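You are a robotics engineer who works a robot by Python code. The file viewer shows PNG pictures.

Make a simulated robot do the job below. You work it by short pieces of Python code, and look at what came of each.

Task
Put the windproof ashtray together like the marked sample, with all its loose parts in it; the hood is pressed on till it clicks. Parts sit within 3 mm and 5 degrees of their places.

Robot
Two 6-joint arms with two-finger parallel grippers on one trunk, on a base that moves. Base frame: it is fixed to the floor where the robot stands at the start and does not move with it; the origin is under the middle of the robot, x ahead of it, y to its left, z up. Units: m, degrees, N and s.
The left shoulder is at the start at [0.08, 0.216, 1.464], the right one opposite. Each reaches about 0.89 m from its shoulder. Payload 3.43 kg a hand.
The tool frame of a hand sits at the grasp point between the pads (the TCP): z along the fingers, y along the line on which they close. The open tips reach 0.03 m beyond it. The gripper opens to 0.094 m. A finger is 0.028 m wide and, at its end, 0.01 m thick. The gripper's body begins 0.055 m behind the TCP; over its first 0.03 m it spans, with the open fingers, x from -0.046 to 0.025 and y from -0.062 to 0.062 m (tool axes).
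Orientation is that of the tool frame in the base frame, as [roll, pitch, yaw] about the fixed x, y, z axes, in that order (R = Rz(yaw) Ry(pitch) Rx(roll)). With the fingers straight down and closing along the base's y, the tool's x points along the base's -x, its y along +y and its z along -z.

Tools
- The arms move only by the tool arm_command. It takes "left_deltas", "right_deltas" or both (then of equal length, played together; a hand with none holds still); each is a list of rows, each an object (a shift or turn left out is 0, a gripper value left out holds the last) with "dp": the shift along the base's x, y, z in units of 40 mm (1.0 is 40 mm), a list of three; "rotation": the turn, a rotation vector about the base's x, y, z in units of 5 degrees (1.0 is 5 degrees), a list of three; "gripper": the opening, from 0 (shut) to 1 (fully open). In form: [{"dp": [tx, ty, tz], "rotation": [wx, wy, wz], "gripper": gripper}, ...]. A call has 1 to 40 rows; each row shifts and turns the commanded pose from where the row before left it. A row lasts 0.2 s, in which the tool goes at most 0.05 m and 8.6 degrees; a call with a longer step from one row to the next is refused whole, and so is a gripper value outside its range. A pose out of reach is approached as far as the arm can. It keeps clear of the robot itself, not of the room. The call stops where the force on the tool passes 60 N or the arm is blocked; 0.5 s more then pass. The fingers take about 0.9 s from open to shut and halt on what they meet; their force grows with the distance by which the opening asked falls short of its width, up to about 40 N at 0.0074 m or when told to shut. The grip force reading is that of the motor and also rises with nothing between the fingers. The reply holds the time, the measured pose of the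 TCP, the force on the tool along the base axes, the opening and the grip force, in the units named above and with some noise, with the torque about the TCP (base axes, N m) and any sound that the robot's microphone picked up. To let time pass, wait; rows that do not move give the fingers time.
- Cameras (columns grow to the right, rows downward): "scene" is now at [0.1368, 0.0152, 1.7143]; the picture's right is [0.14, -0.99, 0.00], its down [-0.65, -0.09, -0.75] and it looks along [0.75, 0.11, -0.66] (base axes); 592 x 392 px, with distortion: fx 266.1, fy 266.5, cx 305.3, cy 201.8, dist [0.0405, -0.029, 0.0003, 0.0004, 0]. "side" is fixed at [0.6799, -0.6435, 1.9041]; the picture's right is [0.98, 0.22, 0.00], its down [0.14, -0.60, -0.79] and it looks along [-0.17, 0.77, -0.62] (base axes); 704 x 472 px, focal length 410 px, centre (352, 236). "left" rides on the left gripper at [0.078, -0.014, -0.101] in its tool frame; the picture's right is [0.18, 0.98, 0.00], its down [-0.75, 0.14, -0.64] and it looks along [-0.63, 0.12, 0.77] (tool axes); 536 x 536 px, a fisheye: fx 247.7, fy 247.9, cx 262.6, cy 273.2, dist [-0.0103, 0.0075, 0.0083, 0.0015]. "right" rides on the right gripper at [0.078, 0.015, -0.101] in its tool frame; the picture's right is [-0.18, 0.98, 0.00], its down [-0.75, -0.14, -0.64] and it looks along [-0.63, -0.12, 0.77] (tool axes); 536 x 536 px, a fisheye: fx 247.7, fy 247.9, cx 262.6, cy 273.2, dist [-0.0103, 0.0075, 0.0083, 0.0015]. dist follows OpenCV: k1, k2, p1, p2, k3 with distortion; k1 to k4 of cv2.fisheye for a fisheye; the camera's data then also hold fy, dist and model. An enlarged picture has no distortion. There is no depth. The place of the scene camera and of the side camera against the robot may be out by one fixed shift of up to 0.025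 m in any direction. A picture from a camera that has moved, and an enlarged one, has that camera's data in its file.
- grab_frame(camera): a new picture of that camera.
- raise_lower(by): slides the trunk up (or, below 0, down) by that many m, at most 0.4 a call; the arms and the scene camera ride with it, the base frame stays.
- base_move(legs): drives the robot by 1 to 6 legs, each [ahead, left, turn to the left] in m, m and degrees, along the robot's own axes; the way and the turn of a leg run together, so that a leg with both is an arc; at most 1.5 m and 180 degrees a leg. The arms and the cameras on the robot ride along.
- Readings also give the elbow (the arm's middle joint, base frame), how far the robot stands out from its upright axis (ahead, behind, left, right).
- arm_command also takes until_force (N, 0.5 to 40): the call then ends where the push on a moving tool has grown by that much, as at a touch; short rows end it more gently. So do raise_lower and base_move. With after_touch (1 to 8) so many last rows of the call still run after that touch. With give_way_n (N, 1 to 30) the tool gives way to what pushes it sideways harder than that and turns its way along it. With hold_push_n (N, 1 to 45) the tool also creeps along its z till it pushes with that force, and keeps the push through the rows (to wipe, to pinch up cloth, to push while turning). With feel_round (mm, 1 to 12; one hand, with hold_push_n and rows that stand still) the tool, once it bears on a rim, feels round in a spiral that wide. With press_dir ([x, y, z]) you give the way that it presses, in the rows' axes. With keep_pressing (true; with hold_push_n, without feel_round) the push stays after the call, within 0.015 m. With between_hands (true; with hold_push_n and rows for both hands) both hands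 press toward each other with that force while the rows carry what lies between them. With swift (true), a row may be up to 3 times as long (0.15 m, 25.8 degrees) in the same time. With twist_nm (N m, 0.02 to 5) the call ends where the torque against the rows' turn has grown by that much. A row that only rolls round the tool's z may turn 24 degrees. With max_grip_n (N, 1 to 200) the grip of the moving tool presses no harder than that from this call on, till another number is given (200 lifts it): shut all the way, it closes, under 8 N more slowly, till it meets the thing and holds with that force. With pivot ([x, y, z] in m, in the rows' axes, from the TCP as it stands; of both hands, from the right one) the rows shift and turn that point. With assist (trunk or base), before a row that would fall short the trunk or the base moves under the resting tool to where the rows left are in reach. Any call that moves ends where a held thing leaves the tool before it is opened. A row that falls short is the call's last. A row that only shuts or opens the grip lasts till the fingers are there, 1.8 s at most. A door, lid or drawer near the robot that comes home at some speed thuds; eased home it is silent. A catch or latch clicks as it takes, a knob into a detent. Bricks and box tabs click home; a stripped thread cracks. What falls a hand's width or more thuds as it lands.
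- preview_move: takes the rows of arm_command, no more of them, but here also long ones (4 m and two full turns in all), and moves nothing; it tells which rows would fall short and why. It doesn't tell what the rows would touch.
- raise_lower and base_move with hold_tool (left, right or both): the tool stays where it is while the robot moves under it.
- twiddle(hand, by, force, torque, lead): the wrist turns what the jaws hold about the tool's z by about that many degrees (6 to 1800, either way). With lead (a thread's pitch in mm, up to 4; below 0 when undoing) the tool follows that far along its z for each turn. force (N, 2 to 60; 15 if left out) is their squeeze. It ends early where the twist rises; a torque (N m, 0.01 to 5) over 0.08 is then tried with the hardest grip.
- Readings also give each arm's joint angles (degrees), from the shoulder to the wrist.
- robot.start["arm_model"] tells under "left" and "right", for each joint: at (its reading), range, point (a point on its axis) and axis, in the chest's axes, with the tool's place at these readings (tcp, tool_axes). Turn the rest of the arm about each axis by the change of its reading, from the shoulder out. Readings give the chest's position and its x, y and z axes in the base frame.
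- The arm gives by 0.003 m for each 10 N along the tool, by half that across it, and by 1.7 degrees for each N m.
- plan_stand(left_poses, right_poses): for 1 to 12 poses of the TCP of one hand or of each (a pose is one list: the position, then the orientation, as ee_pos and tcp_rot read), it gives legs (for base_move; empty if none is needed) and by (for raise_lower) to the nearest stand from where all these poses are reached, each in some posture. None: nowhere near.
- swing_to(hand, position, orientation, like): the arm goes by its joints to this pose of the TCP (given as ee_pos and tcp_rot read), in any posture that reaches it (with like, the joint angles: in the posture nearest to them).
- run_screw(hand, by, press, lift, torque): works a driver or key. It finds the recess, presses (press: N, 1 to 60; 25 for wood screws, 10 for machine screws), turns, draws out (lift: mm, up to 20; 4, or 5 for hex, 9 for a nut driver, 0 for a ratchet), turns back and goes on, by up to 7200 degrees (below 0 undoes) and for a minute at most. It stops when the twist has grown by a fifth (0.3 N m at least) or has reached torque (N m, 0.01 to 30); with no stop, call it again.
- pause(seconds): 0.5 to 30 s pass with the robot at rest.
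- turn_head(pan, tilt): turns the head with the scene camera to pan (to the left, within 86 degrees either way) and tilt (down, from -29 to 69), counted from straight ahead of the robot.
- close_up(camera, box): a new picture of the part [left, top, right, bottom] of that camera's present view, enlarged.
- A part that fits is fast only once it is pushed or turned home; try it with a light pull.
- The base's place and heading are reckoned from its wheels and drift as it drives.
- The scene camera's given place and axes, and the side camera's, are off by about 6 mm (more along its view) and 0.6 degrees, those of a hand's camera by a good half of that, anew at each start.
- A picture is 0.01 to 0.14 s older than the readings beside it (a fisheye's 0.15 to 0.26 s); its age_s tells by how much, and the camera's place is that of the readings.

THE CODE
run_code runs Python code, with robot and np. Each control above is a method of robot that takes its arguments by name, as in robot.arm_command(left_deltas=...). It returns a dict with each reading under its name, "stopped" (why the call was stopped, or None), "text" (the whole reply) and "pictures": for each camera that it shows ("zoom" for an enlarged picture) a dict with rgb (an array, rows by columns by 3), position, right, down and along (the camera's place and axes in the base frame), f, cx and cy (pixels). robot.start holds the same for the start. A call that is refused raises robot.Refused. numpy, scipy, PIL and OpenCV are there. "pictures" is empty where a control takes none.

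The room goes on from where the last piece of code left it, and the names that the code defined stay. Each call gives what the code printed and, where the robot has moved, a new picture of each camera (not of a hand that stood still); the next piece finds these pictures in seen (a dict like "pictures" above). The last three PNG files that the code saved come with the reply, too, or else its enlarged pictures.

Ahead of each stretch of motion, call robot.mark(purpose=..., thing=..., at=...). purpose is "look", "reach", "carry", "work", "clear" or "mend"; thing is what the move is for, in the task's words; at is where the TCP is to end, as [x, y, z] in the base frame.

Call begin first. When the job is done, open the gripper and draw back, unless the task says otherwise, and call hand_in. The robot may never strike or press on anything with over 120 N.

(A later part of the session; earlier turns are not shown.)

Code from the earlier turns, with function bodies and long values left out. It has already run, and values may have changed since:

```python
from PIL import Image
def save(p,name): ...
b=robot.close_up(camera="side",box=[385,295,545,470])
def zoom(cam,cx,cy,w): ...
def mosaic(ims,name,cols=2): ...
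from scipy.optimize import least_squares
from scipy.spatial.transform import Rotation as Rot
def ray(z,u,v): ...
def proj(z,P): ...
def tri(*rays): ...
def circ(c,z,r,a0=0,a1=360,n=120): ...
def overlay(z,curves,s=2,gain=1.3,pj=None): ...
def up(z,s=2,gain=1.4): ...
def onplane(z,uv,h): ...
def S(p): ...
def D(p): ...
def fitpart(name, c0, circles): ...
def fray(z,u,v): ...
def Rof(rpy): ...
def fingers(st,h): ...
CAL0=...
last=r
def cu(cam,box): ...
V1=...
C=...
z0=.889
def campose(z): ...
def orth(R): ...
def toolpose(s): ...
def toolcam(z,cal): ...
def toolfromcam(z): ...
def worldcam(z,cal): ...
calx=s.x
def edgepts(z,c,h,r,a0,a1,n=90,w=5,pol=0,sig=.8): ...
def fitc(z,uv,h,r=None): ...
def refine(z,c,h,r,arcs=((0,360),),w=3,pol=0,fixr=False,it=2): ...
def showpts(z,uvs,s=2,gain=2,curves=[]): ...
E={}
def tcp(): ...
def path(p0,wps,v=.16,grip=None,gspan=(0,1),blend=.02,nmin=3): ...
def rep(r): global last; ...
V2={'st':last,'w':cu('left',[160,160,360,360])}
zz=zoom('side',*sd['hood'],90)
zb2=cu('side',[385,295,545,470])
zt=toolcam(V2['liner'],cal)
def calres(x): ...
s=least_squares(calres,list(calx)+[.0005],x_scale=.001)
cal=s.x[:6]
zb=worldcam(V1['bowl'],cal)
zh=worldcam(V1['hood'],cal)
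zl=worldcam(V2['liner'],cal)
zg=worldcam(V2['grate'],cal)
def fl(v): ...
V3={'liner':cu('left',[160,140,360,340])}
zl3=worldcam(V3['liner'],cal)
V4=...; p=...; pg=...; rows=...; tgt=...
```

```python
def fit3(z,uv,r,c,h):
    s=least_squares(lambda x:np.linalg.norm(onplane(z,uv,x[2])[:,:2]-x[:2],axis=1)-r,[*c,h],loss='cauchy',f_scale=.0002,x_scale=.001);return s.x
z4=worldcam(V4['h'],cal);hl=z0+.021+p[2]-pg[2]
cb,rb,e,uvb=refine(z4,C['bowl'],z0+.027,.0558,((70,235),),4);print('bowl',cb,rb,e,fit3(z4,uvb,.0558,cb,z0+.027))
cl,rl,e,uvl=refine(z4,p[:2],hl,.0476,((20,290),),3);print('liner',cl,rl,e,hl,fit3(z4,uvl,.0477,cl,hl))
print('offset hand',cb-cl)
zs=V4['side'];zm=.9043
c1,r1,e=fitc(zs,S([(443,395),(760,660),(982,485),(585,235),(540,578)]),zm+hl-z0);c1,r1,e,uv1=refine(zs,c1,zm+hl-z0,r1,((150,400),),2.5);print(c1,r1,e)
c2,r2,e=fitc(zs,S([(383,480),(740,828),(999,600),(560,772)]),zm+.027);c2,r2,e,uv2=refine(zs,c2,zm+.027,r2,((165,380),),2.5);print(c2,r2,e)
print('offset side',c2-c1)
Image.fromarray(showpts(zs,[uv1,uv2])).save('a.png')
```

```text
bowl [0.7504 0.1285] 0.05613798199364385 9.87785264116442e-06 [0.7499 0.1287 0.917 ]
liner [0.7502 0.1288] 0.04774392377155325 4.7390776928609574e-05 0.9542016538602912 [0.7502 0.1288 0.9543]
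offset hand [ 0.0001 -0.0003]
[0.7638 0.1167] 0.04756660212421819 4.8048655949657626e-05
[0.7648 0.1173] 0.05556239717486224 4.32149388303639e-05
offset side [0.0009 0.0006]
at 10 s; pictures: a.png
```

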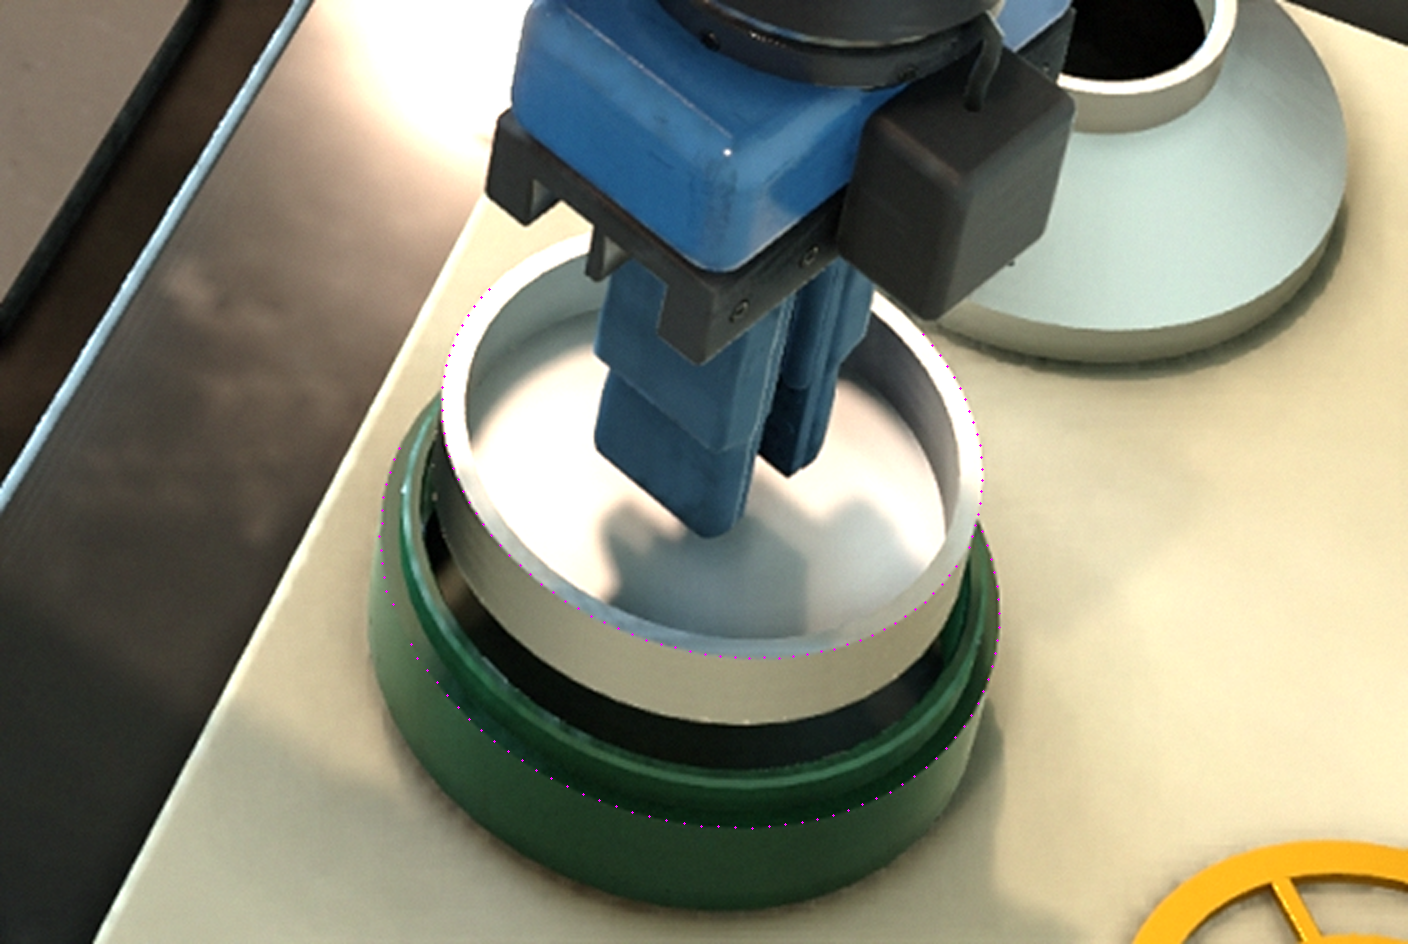

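```python
def dn(dxy,dz,step=.005,tail=0,tstep=.002):
    n=int(np.ceil((dz-tail)/step));rows=[{'dp':[0,0,-(dz-tail)/n/.04]} for i in range(n)]
    rows[0]['dp'][0]=float(dxy[0]/.04);rows[0]['dp'][1]=float(dxy[1]/.04)
    if tail: 
        m=int(np.ceil(tail/tstep));rows+=[{'dp':[0,0,-tail/m/.04]} for i in range(m)]
    return rows
robot.mark(purpose="carry",thing="liner into the ashtray's bowl",at=fl([*C['bowl'],pg[2]+.007]))
p=rep(robot.arm_command(left_deltas=dn((.0004,0),.043,tail=.011),until_force=4))
print('height over pick',p[2]-pg[2])
V5={'h':cu('left',[150,130,370,350]),'side':zoom('side',441,343,90)}
Image.fromarray(up(V5['h'],2,2.2)).save('a.png');Image.fromarray(up(V5['side'],1,2)).save('b.png')
```

```text
stopped stopped in row 11 (left hand): the force on the tool changed by as much as was asked; the commanded pose now lies on the row's line, as far along as the tool got | t 13.2 ee [0.7511, 0.1289, 0.9414] cam-tcp [0.7503 0.1295 0.9432] rot [-179.9, -0.2, 143.6] F [0.3, -0.1, 1.8] T [0.06, 0.03, 0.01] gap 0.0108 27.5 q [14.6, 13.9, 0.0, 87.5, -0.1, -101.6, -14.6] chest [0.1485, 0.1663, 1.463]
   > left joints allow a turn about the tool's z of: [150.0, -180.0]
   > stopped in row 11 (left hand): the force on the tool changed by as much as was asked; the commanded pose now lies on the row's line, as far along as the tool got
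height over pick 0.007748791637086416
at 13 s; pictures: scene, left, side, a.png, b.png
```

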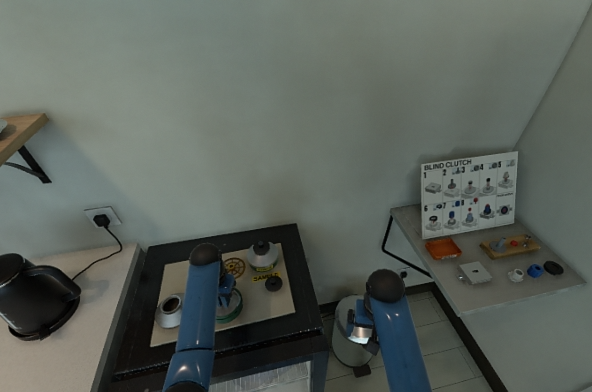

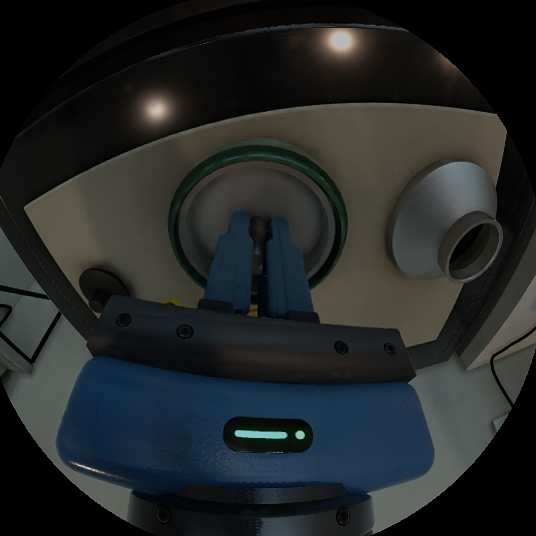

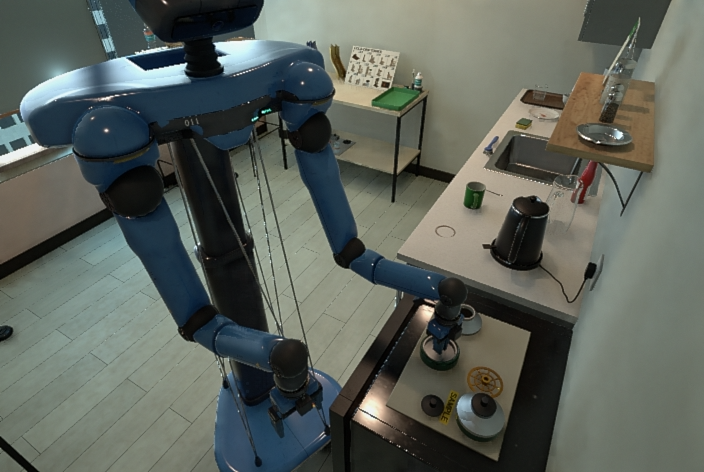

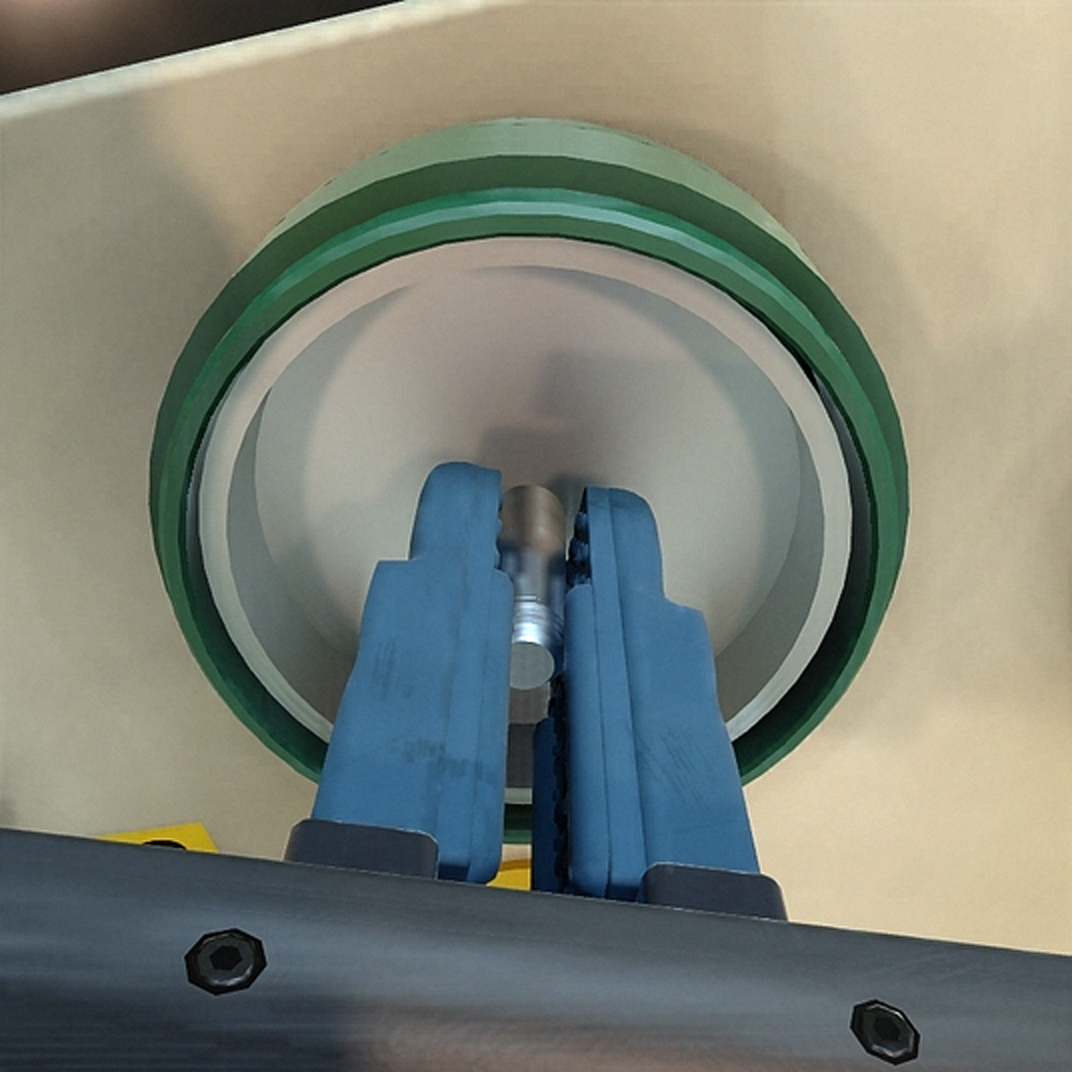

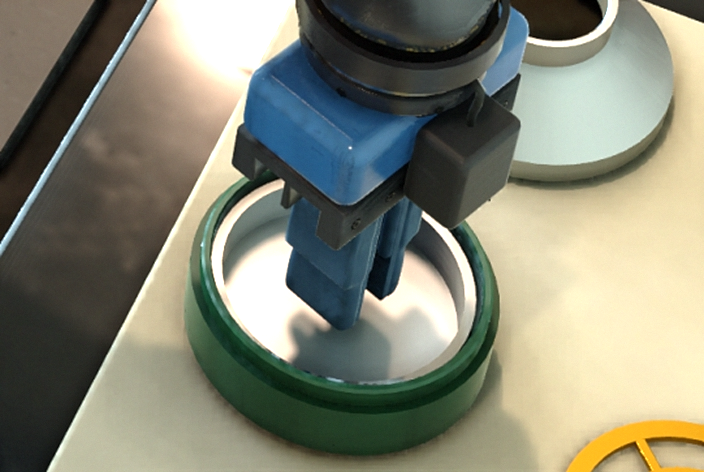

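```python
robot.mark(purpose="clear",thing="liner in the bowl",at=fl([p[0],p[1],p[2]]))
p=rep(robot.arm_command(left_deltas=[{'gripper':.42}]))
tgt=[*C['grate'],z0+.057]
robot.mark(purpose="reach",thing="grate (loose yellow part)",at=fl([*C['grate'],z0+.035]))
rows=path(p,[[p[0],p[1],z0+.103],[*(C['grate']*.85+C['bowl']*.15),z0+.095],tgt],v=.2,blend=.025)
print(robot.preview_move(left_deltas=rows+[{'dp':[0,0,-.65]}])['text'])
p=rep(robot.arm_command(left_deltas=rows))
V6={'h':cu('left',[180,140,340,300]),'side':zoom('side',485,372,90),'scene':zoom('scene',232,266,64),'sideb':zoom('side',441,343,90)}
z6=worldcam(V6['h'],cal)
Image.fromarray(overlay(z6,[circ(C['grate'],z0+.003,.0475),circ(C['grate'],z0+.0155,.011,n=40)],2,1.8)).save('a.png')
mosaic([up(V6['side'],1,1.8),up(V6['scene'],1,1.8),up(V6['sideb'],1,1.8)],'b.png')
```

```text
stopped None | t 13.9 ee [0.7513, 0.1288, 0.9409] cam-tcp [0.7505 0.1293 0.9428] rot [-179.9, -0.2, 143.6] F [-0.7, -0.3, -0.4] T [0.01, 0.01, -0.04] gap 0.0399 0.1 q [14.6, 13.9, 0.0, 87.5, -0.1, -101.6, -14.6] chest [0.1487, 0.1662, 1.463]
   > left_mean force: [0.14, 0.14, 0.67]
   > left joints allow a turn about the tool's z of: [150.0, -180.0]
every row is in reach
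stopped None | t 16.1 ee [0.8816, 0.0681, 0.9478] cam-tcp [0.8812 0.069  0.9467] rot [-179.9, -0.2, 143.6] F [0.4, -1.1, -0.3] T [0.01, -0.04, 0.0] gap 0.0399 0.1 q [13.9, 42.7, 0.0, 41.1, -0.1, -84.0, -13.9] chest [0.1484, 0.1663, 1.463]
   > left joints allow a turn about the tool's z of: [150.0, -180.0]
at 16 s; pictures: scene, left, side, a.png, b.png
```

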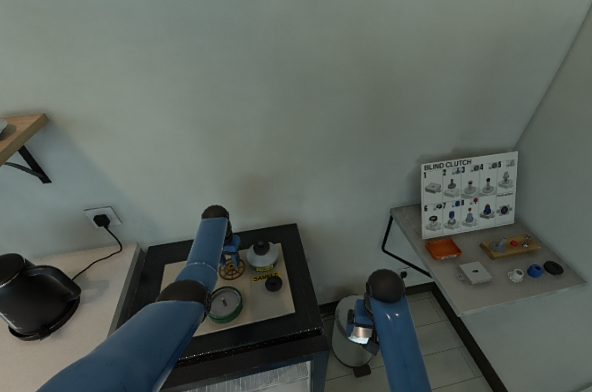

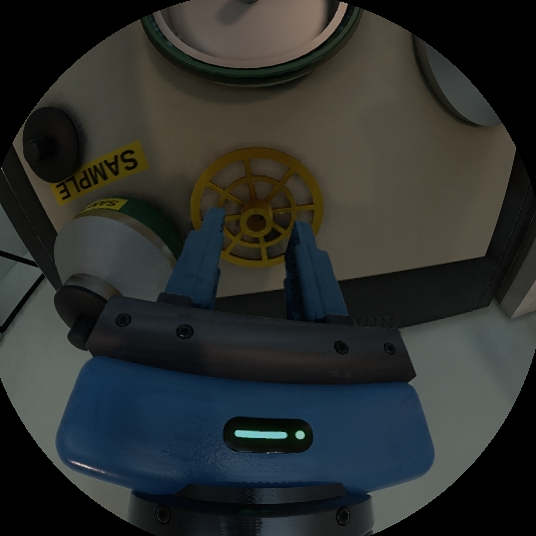

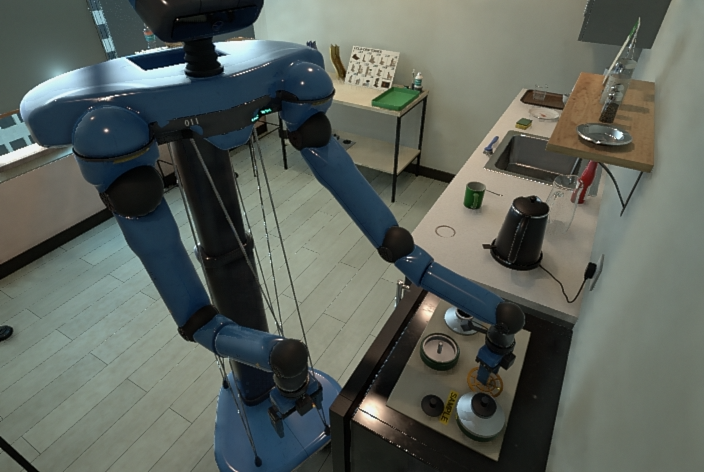

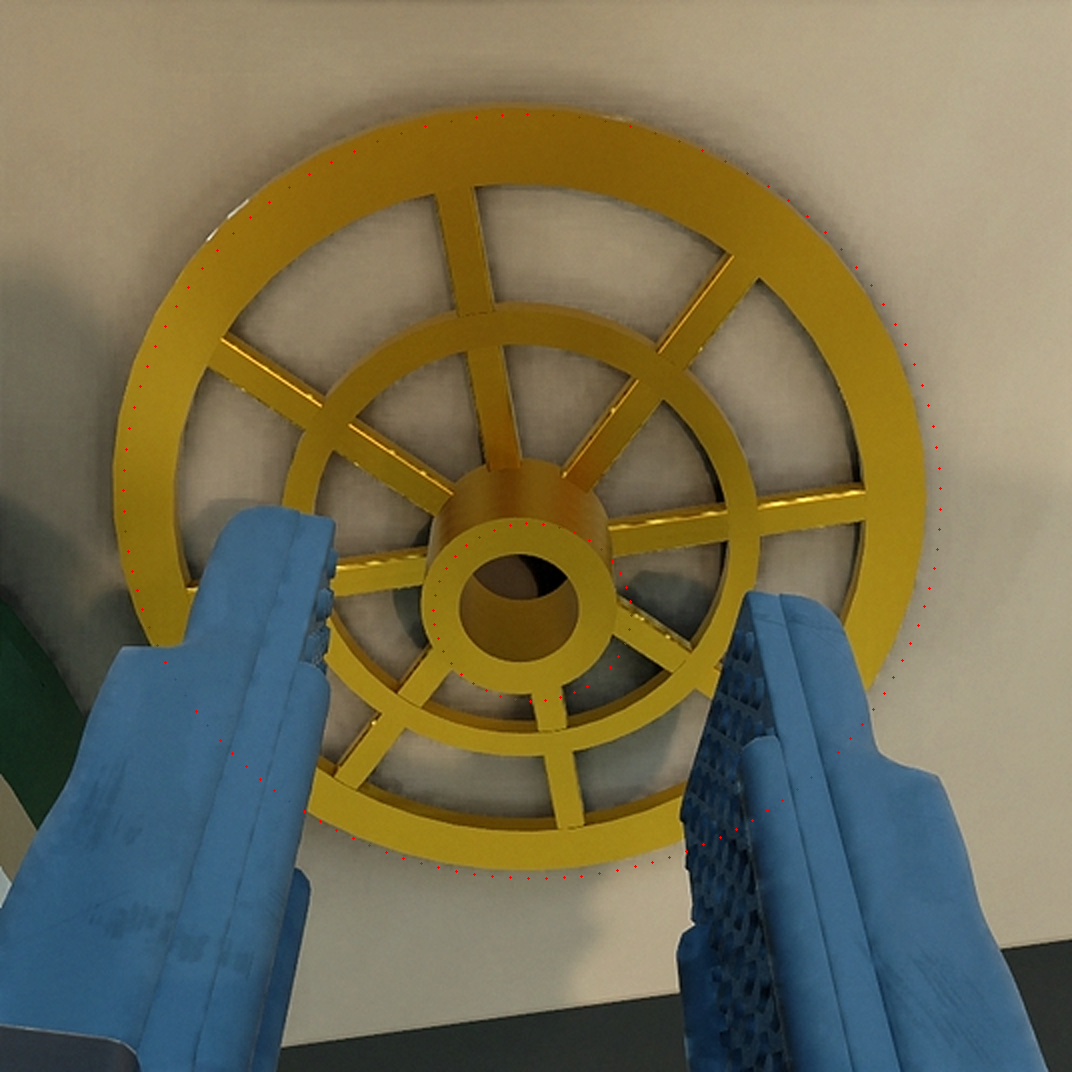

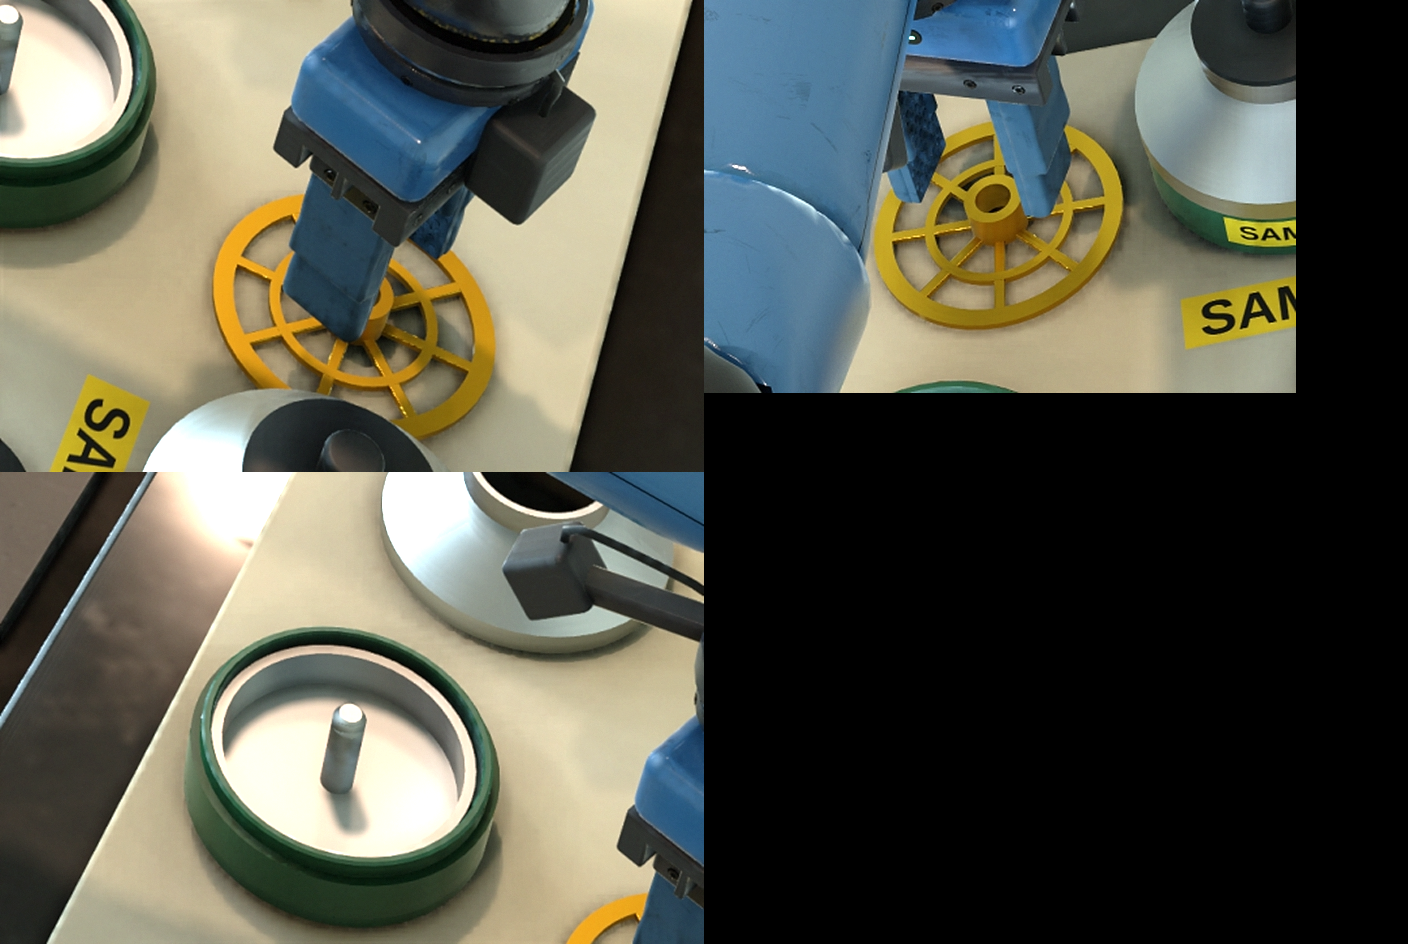

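```python
c,r_,e=fitc(z6,S([(421,605),(617,607),(519,519),(519,694)]),z0+.0155);cg,r_,e,uv=refine(z6,c,z0+.0155,r_,w=2);print(cg,r_,e)
c,r_,e=fitc(z6,S([(114,480),(926,500),(520,110),(520,870)]),z0+.003);c,r_,e,uv=refine(z6,c,z0+.003,r_,((30,110),(190,260),(-65,-15)),w=2);print(c,r_,e,fit3(z6,uv,.0475,c,z0))
assert np.linalg.norm(cg-C['grate'])<.003
C['grate']=cg
tgt=[*cg,z0+.0355]
robot.mark(purpose="reach",thing="grate (loose yellow part)",at=fl(tgt))
p=rep(robot.arm_command(left_deltas=path(p,[tgt],v=.06)+[{'gripper':0.0}],max_grip_n=25))
V7={'h':cu('left',[160,130,360,330])}
z7=worldcam(V7['h'],cal)
Image.fromarray(overlay(z7,[circ(cg,z0+.003,.0475)],1,1.8)).save('a.png')
if .017<last['left_finger_gap']<.024:
    pg=p.copy()
    tgt=[*C['bowl'],pg[2]+.059]
    robot.mark(purpose="carry",thing="grate onto the liner's post",at=fl([*C['bowl'],pg[2]+.029]))
    rows=path(p,[[p[0],p[1],pg[2]+.07],[*C['bowl'],pg[2]+.07],tgt],v=.18,blend=.03)
    p=rep(robot.arm_command(left_deltas=rows))
    V8={'h':cu('left',[160,125,360,325]),'side':zoom('side',441,343,90),'scene':zoom('scene',222,300,64)}
    Image.fromarray(overlay(worldcam(V8['h'],cal),[circ(C['bowl'],z0+.027,.0558),circ(p[:2],z0+.003+p[2]-pg[2],.0475)],2,2.2)).save('b.png')
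    mosaic([up(V8['side'],2,1.8),up(V8['scene'],2,1.8)],'c.png',1)
```

```text
[0.8801 0.0691] 0.010882469055732587 7.2852478873002e-06
[0.8799 0.0691] 0.046999314546917435 5.1201799128298975e-05 [0.8806 0.0687 0.8903]
stopped None | t 18.2 ee [0.8813, 0.0691, 0.9254] cam-tcp [0.8809 0.0695 0.9241] rot [-180.0, -0.3, 143.6] F [-1.3, 0.1, -0.8] T [0.01, 0.01, 0.0] gap 0.0202 18.6 q [13.9, 45.1, 0.0, 32.3, -0.1, -77.7, -13.9] chest [0.149, 0.1661, 1.4629]
   > left joints allow a turn about the tool's z of: [150.0, -180.0]
stopped None | t 20.5 ee [0.7508, 0.1295, 0.9829] cam-tcp [0.7505 0.1279 0.9836] rot [179.9, -0.2, 143.7] F [-0.2, 0.3, -0.5] T [-0.03, 0.03, -0.01] gap 0.0203 23.3 q [14.5, 14.8, 0.0, 93.7, -0.1, -108.6, -14.5] chest [0.1502, 0.1673, 1.4631]
   > left joints allow a turn about the tool's z of: [150.0, -180.0]
at 20 s; pictures: scene, left, side, a.png, b.png, c.png
```

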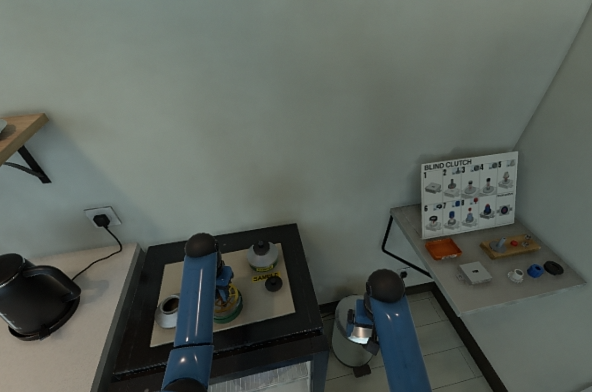

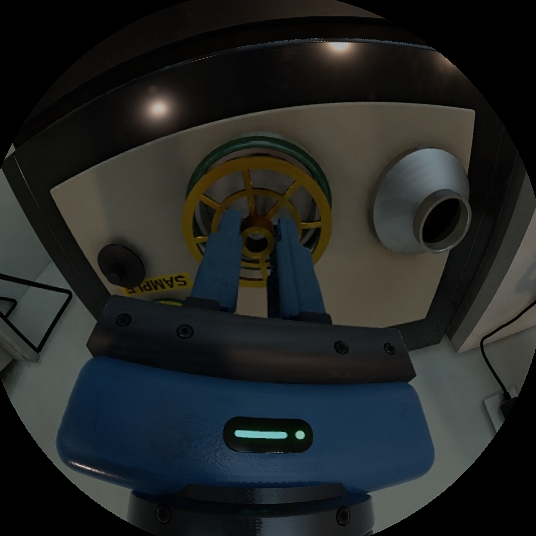

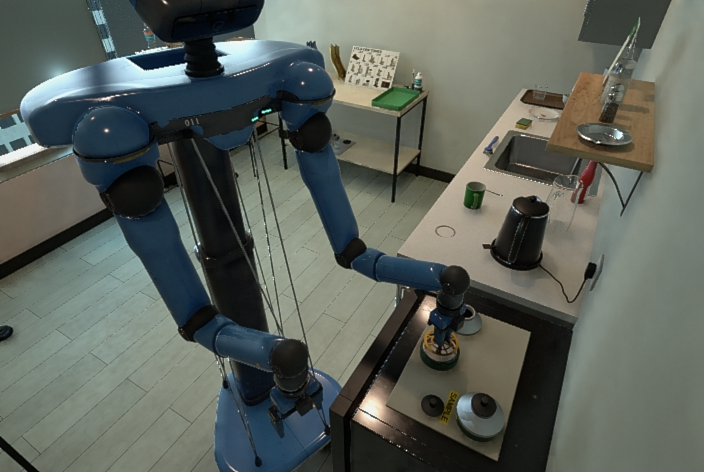

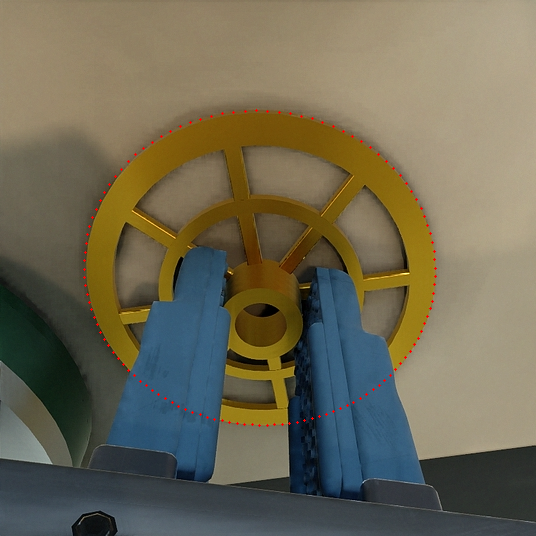

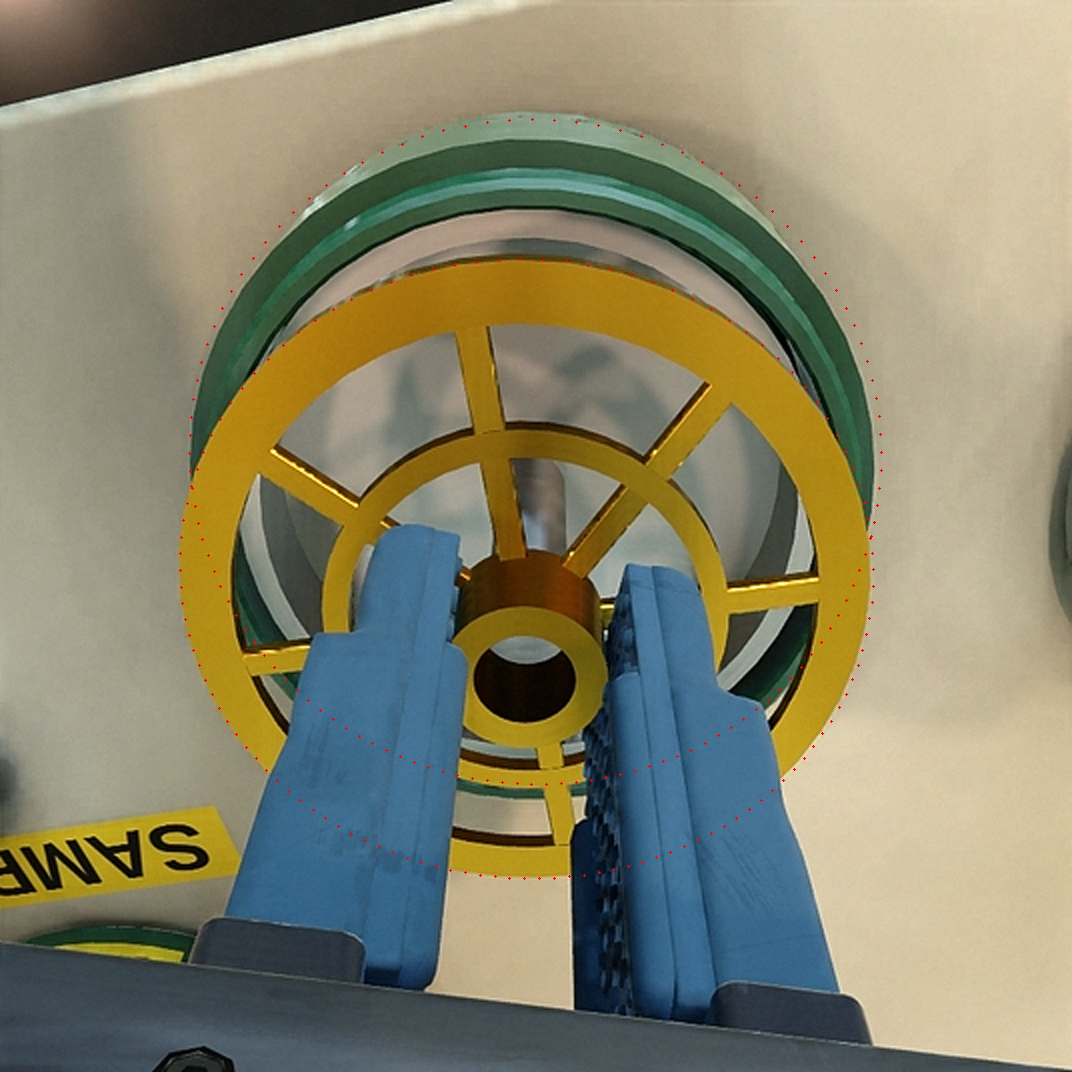

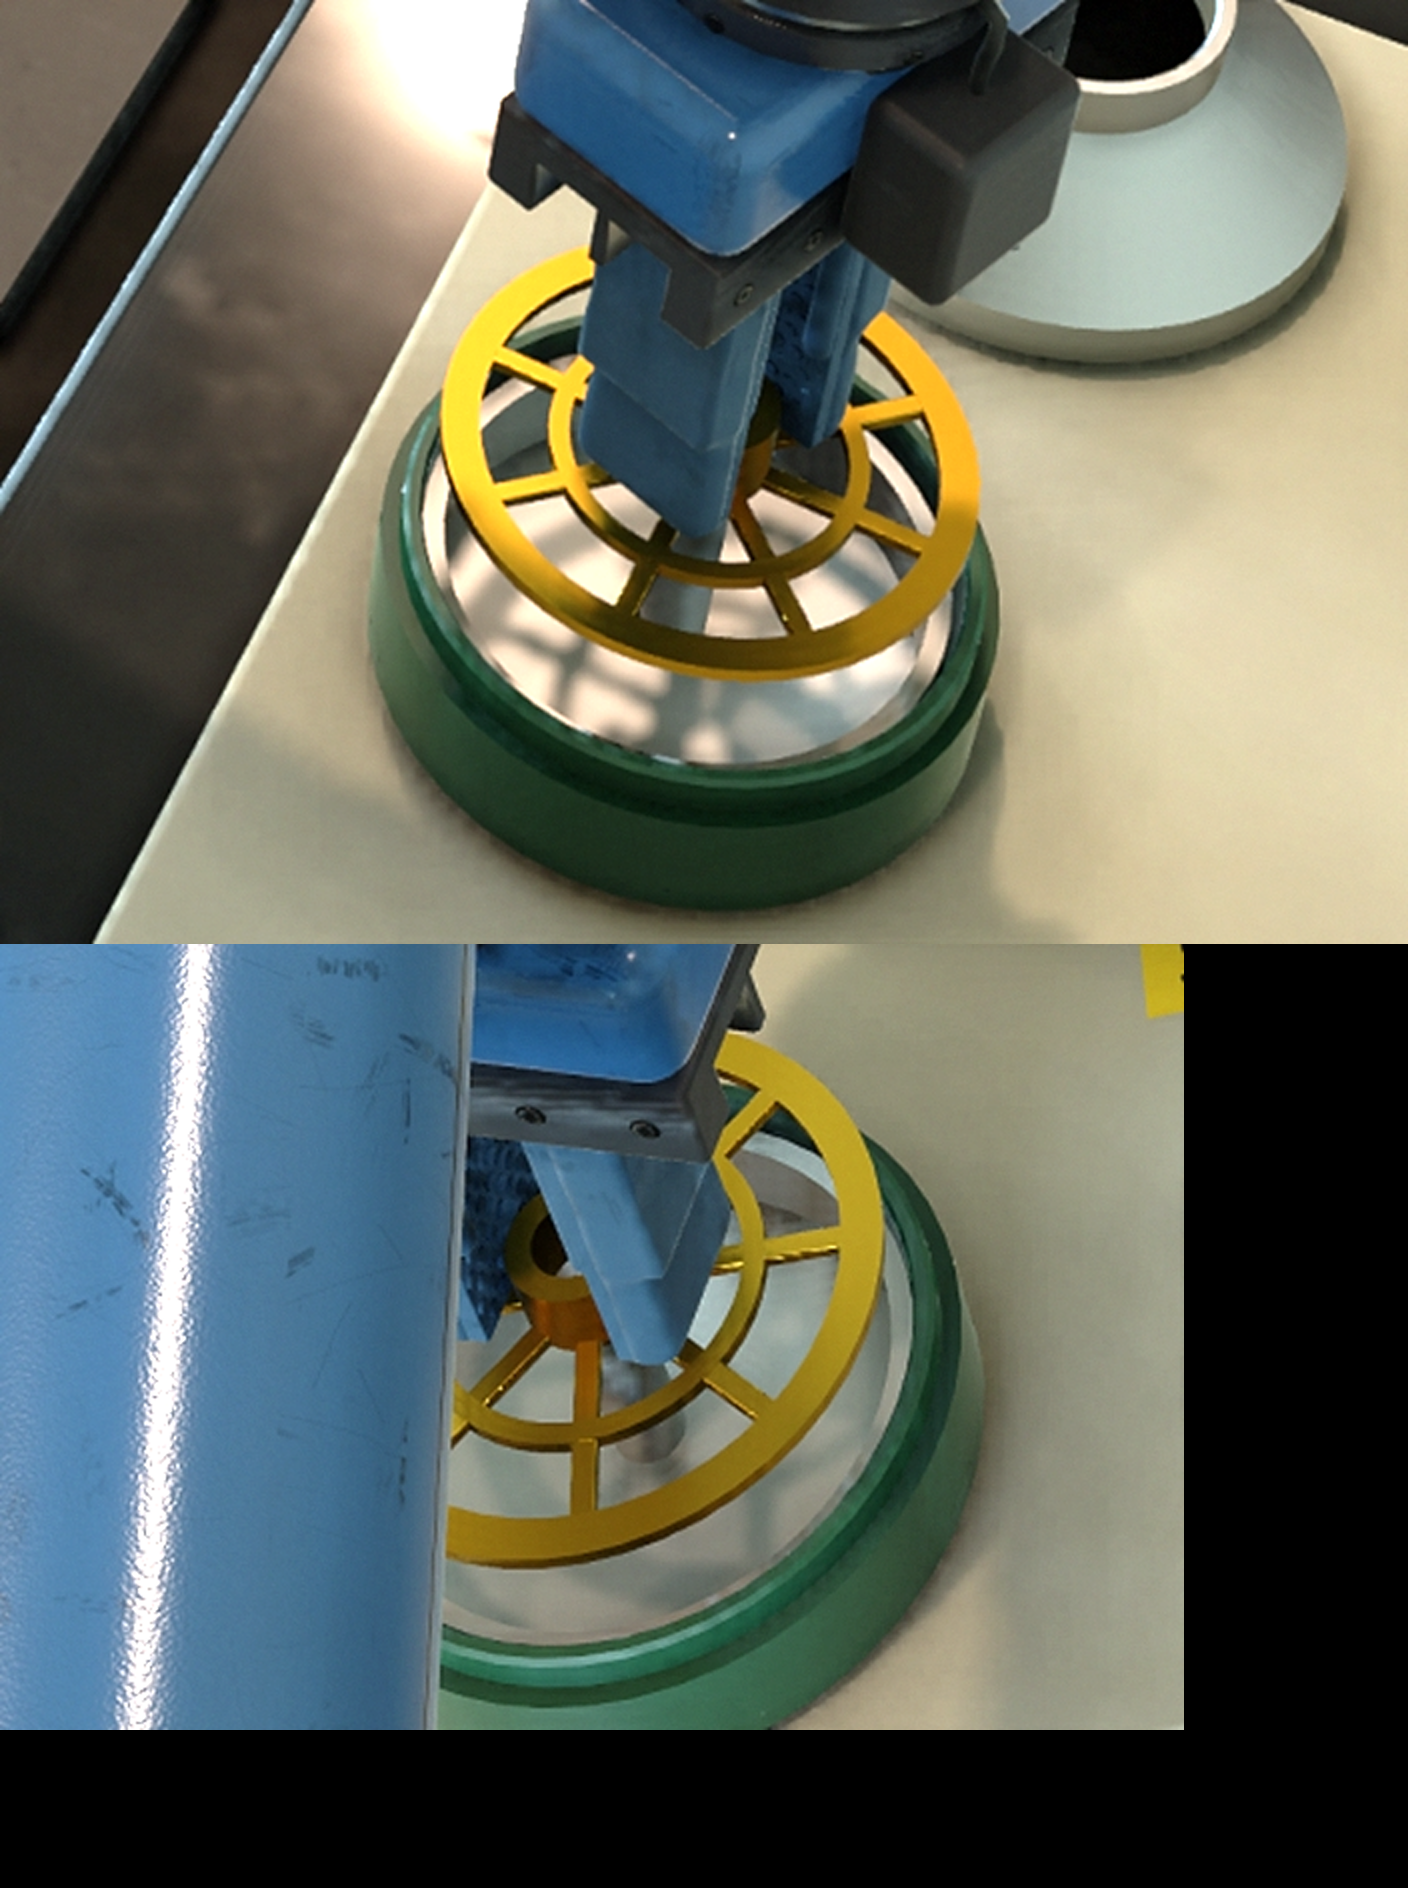

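```python
import time
time.sleep(.4)
R,p=tcp();print(p)
V8={'h':cu('left',[160,125,360,325]),'side':zoom('side',441,343,90),'scene':zoom('scene',222,300,64)}
z8=worldcam(V8['h'],cal);hl=z0+.003+p[2]-pg[2]
cb,rb,e,uvb=refine(z8,C['bowl'],z0+.027,.0558,((70,235),),6);print('bowl',cb,rb,e,fit3(z8,uvb,.0558,cb,z0+.027))
cl,rl,e,uvl=refine(z8,p[:2],hl,.0473,((20,100),(200,270),(-50,-30)),3);print('grate',cl,rl,e,hl,fit3(z8,uvl,.0472,cl,hl))
print('offset hand',cb-cl)
zs=V8['side']
c1,r1,e=fitc(zs,S([(444,400),(760,671),(980,490),(585,245),(540,590)]),zm+hl-z0);c1,r1,e,uv1=refine(zs,c1,zm+hl-z0,r1,((120,400),),2);print(c1,r1,e)
c2,r2,e,uv2=refine(zs,c2,zm+.027,r2,((165,380),),2.5);print(c2,r2,e)
print('offset side',c2-c1,'post',onplane(V6['sideb'],[(350,241)],zm+.051))
Image.fromarray(showpts(z8,[uvb,uvl],2,2.2,[circ(C['bowl'],z0+.027,.0558)])).save('a.png')
Image.fromarray(showpts(zs,[uv1,uv2],1)).save('b.png')
```

```text
[0.7505 0.1279 0.9836]
bowl [0.7484 0.1294] 0.054264792035205976 0.0002569942989174845 [0.7503 0.1284 0.9113]
grate [0.7503 0.1277] 0.047260013385462665 5.971434679514012e-05 0.9514837111258511 [0.7502 0.1277 0.9517]
offset hand [-0.0019  0.0017]
[0.7639 0.1158] 0.04738237801799958 7.337396324396533e-05
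[0.7648 0.1173] 0.05558020977468258 5.065266246800926e-05
offset side [0.0008 0.0014] post [[0.764  0.1168 0.9553]]
at 20 s; pictures: a.png, b.png
```

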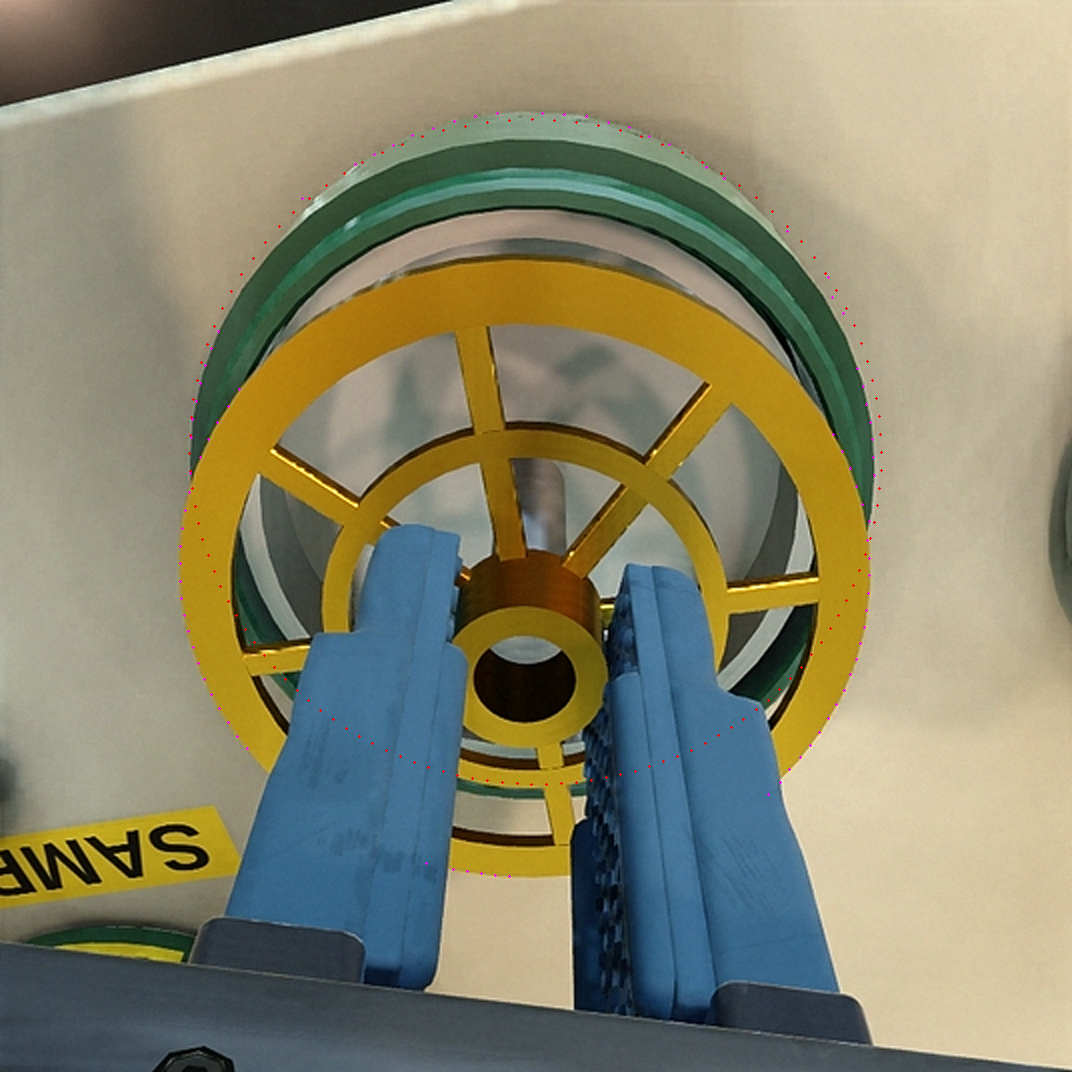

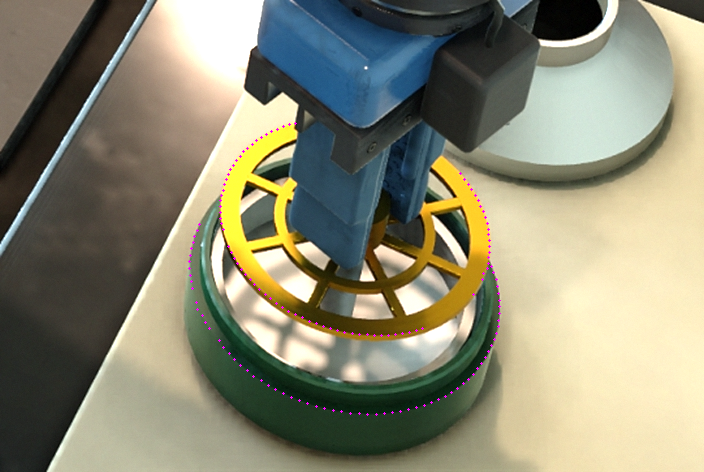

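```python
robot.mark(purpose="carry",thing="grate onto the liner's post",at=fl([*C['bowl'],pg[2]+.029]))
p=rep(robot.arm_command(left_deltas=dn((.0007,-.0002),.036,step=.0045,tail=.010),until_force=4))
print('height over pick',p[2]-pg[2])
V9={'h':cu('left',[150,130,370,350]),'side':zoom('side',441,343,90),'hood':cu('left',[365,135,505,275])}
Image.fromarray(up(V9['h'],2,2.2)).save('a.png');Image.fromarray(up(V9['side'],1,2)).save('b.png')
```

```text
stopped stopped in row 10 (left hand): the force on the tool changed by as much as was asked; the commanded pose now lies on the row's line, as far along as the tool got | t 23.0 ee [0.7512, 0.1285, 0.953] cam-tcp [0.7519 0.128  0.9532] rot [180.0, -0.1, 143.6] F [0.0, -0.5, 1.0] T [-0.03, 0.01, 0.02] gap 0.0203 23.5 q [14.6, 14.2, 0.0, 89.1, -0.1, -103.4, -14.6] chest [0.1484, 0.1673, 1.4648]
   > left joints allow a turn about the tool's z of: [150.0, -180.0]
   > stopped in row 10 (left hand): the force on the tool changed by as much as was asked; the commanded pose now lies on the row's line, as far along as the tool got
height over pick 0.029095635939604625
at 23 s; pictures: scene, left, side, a.png, b.png
```

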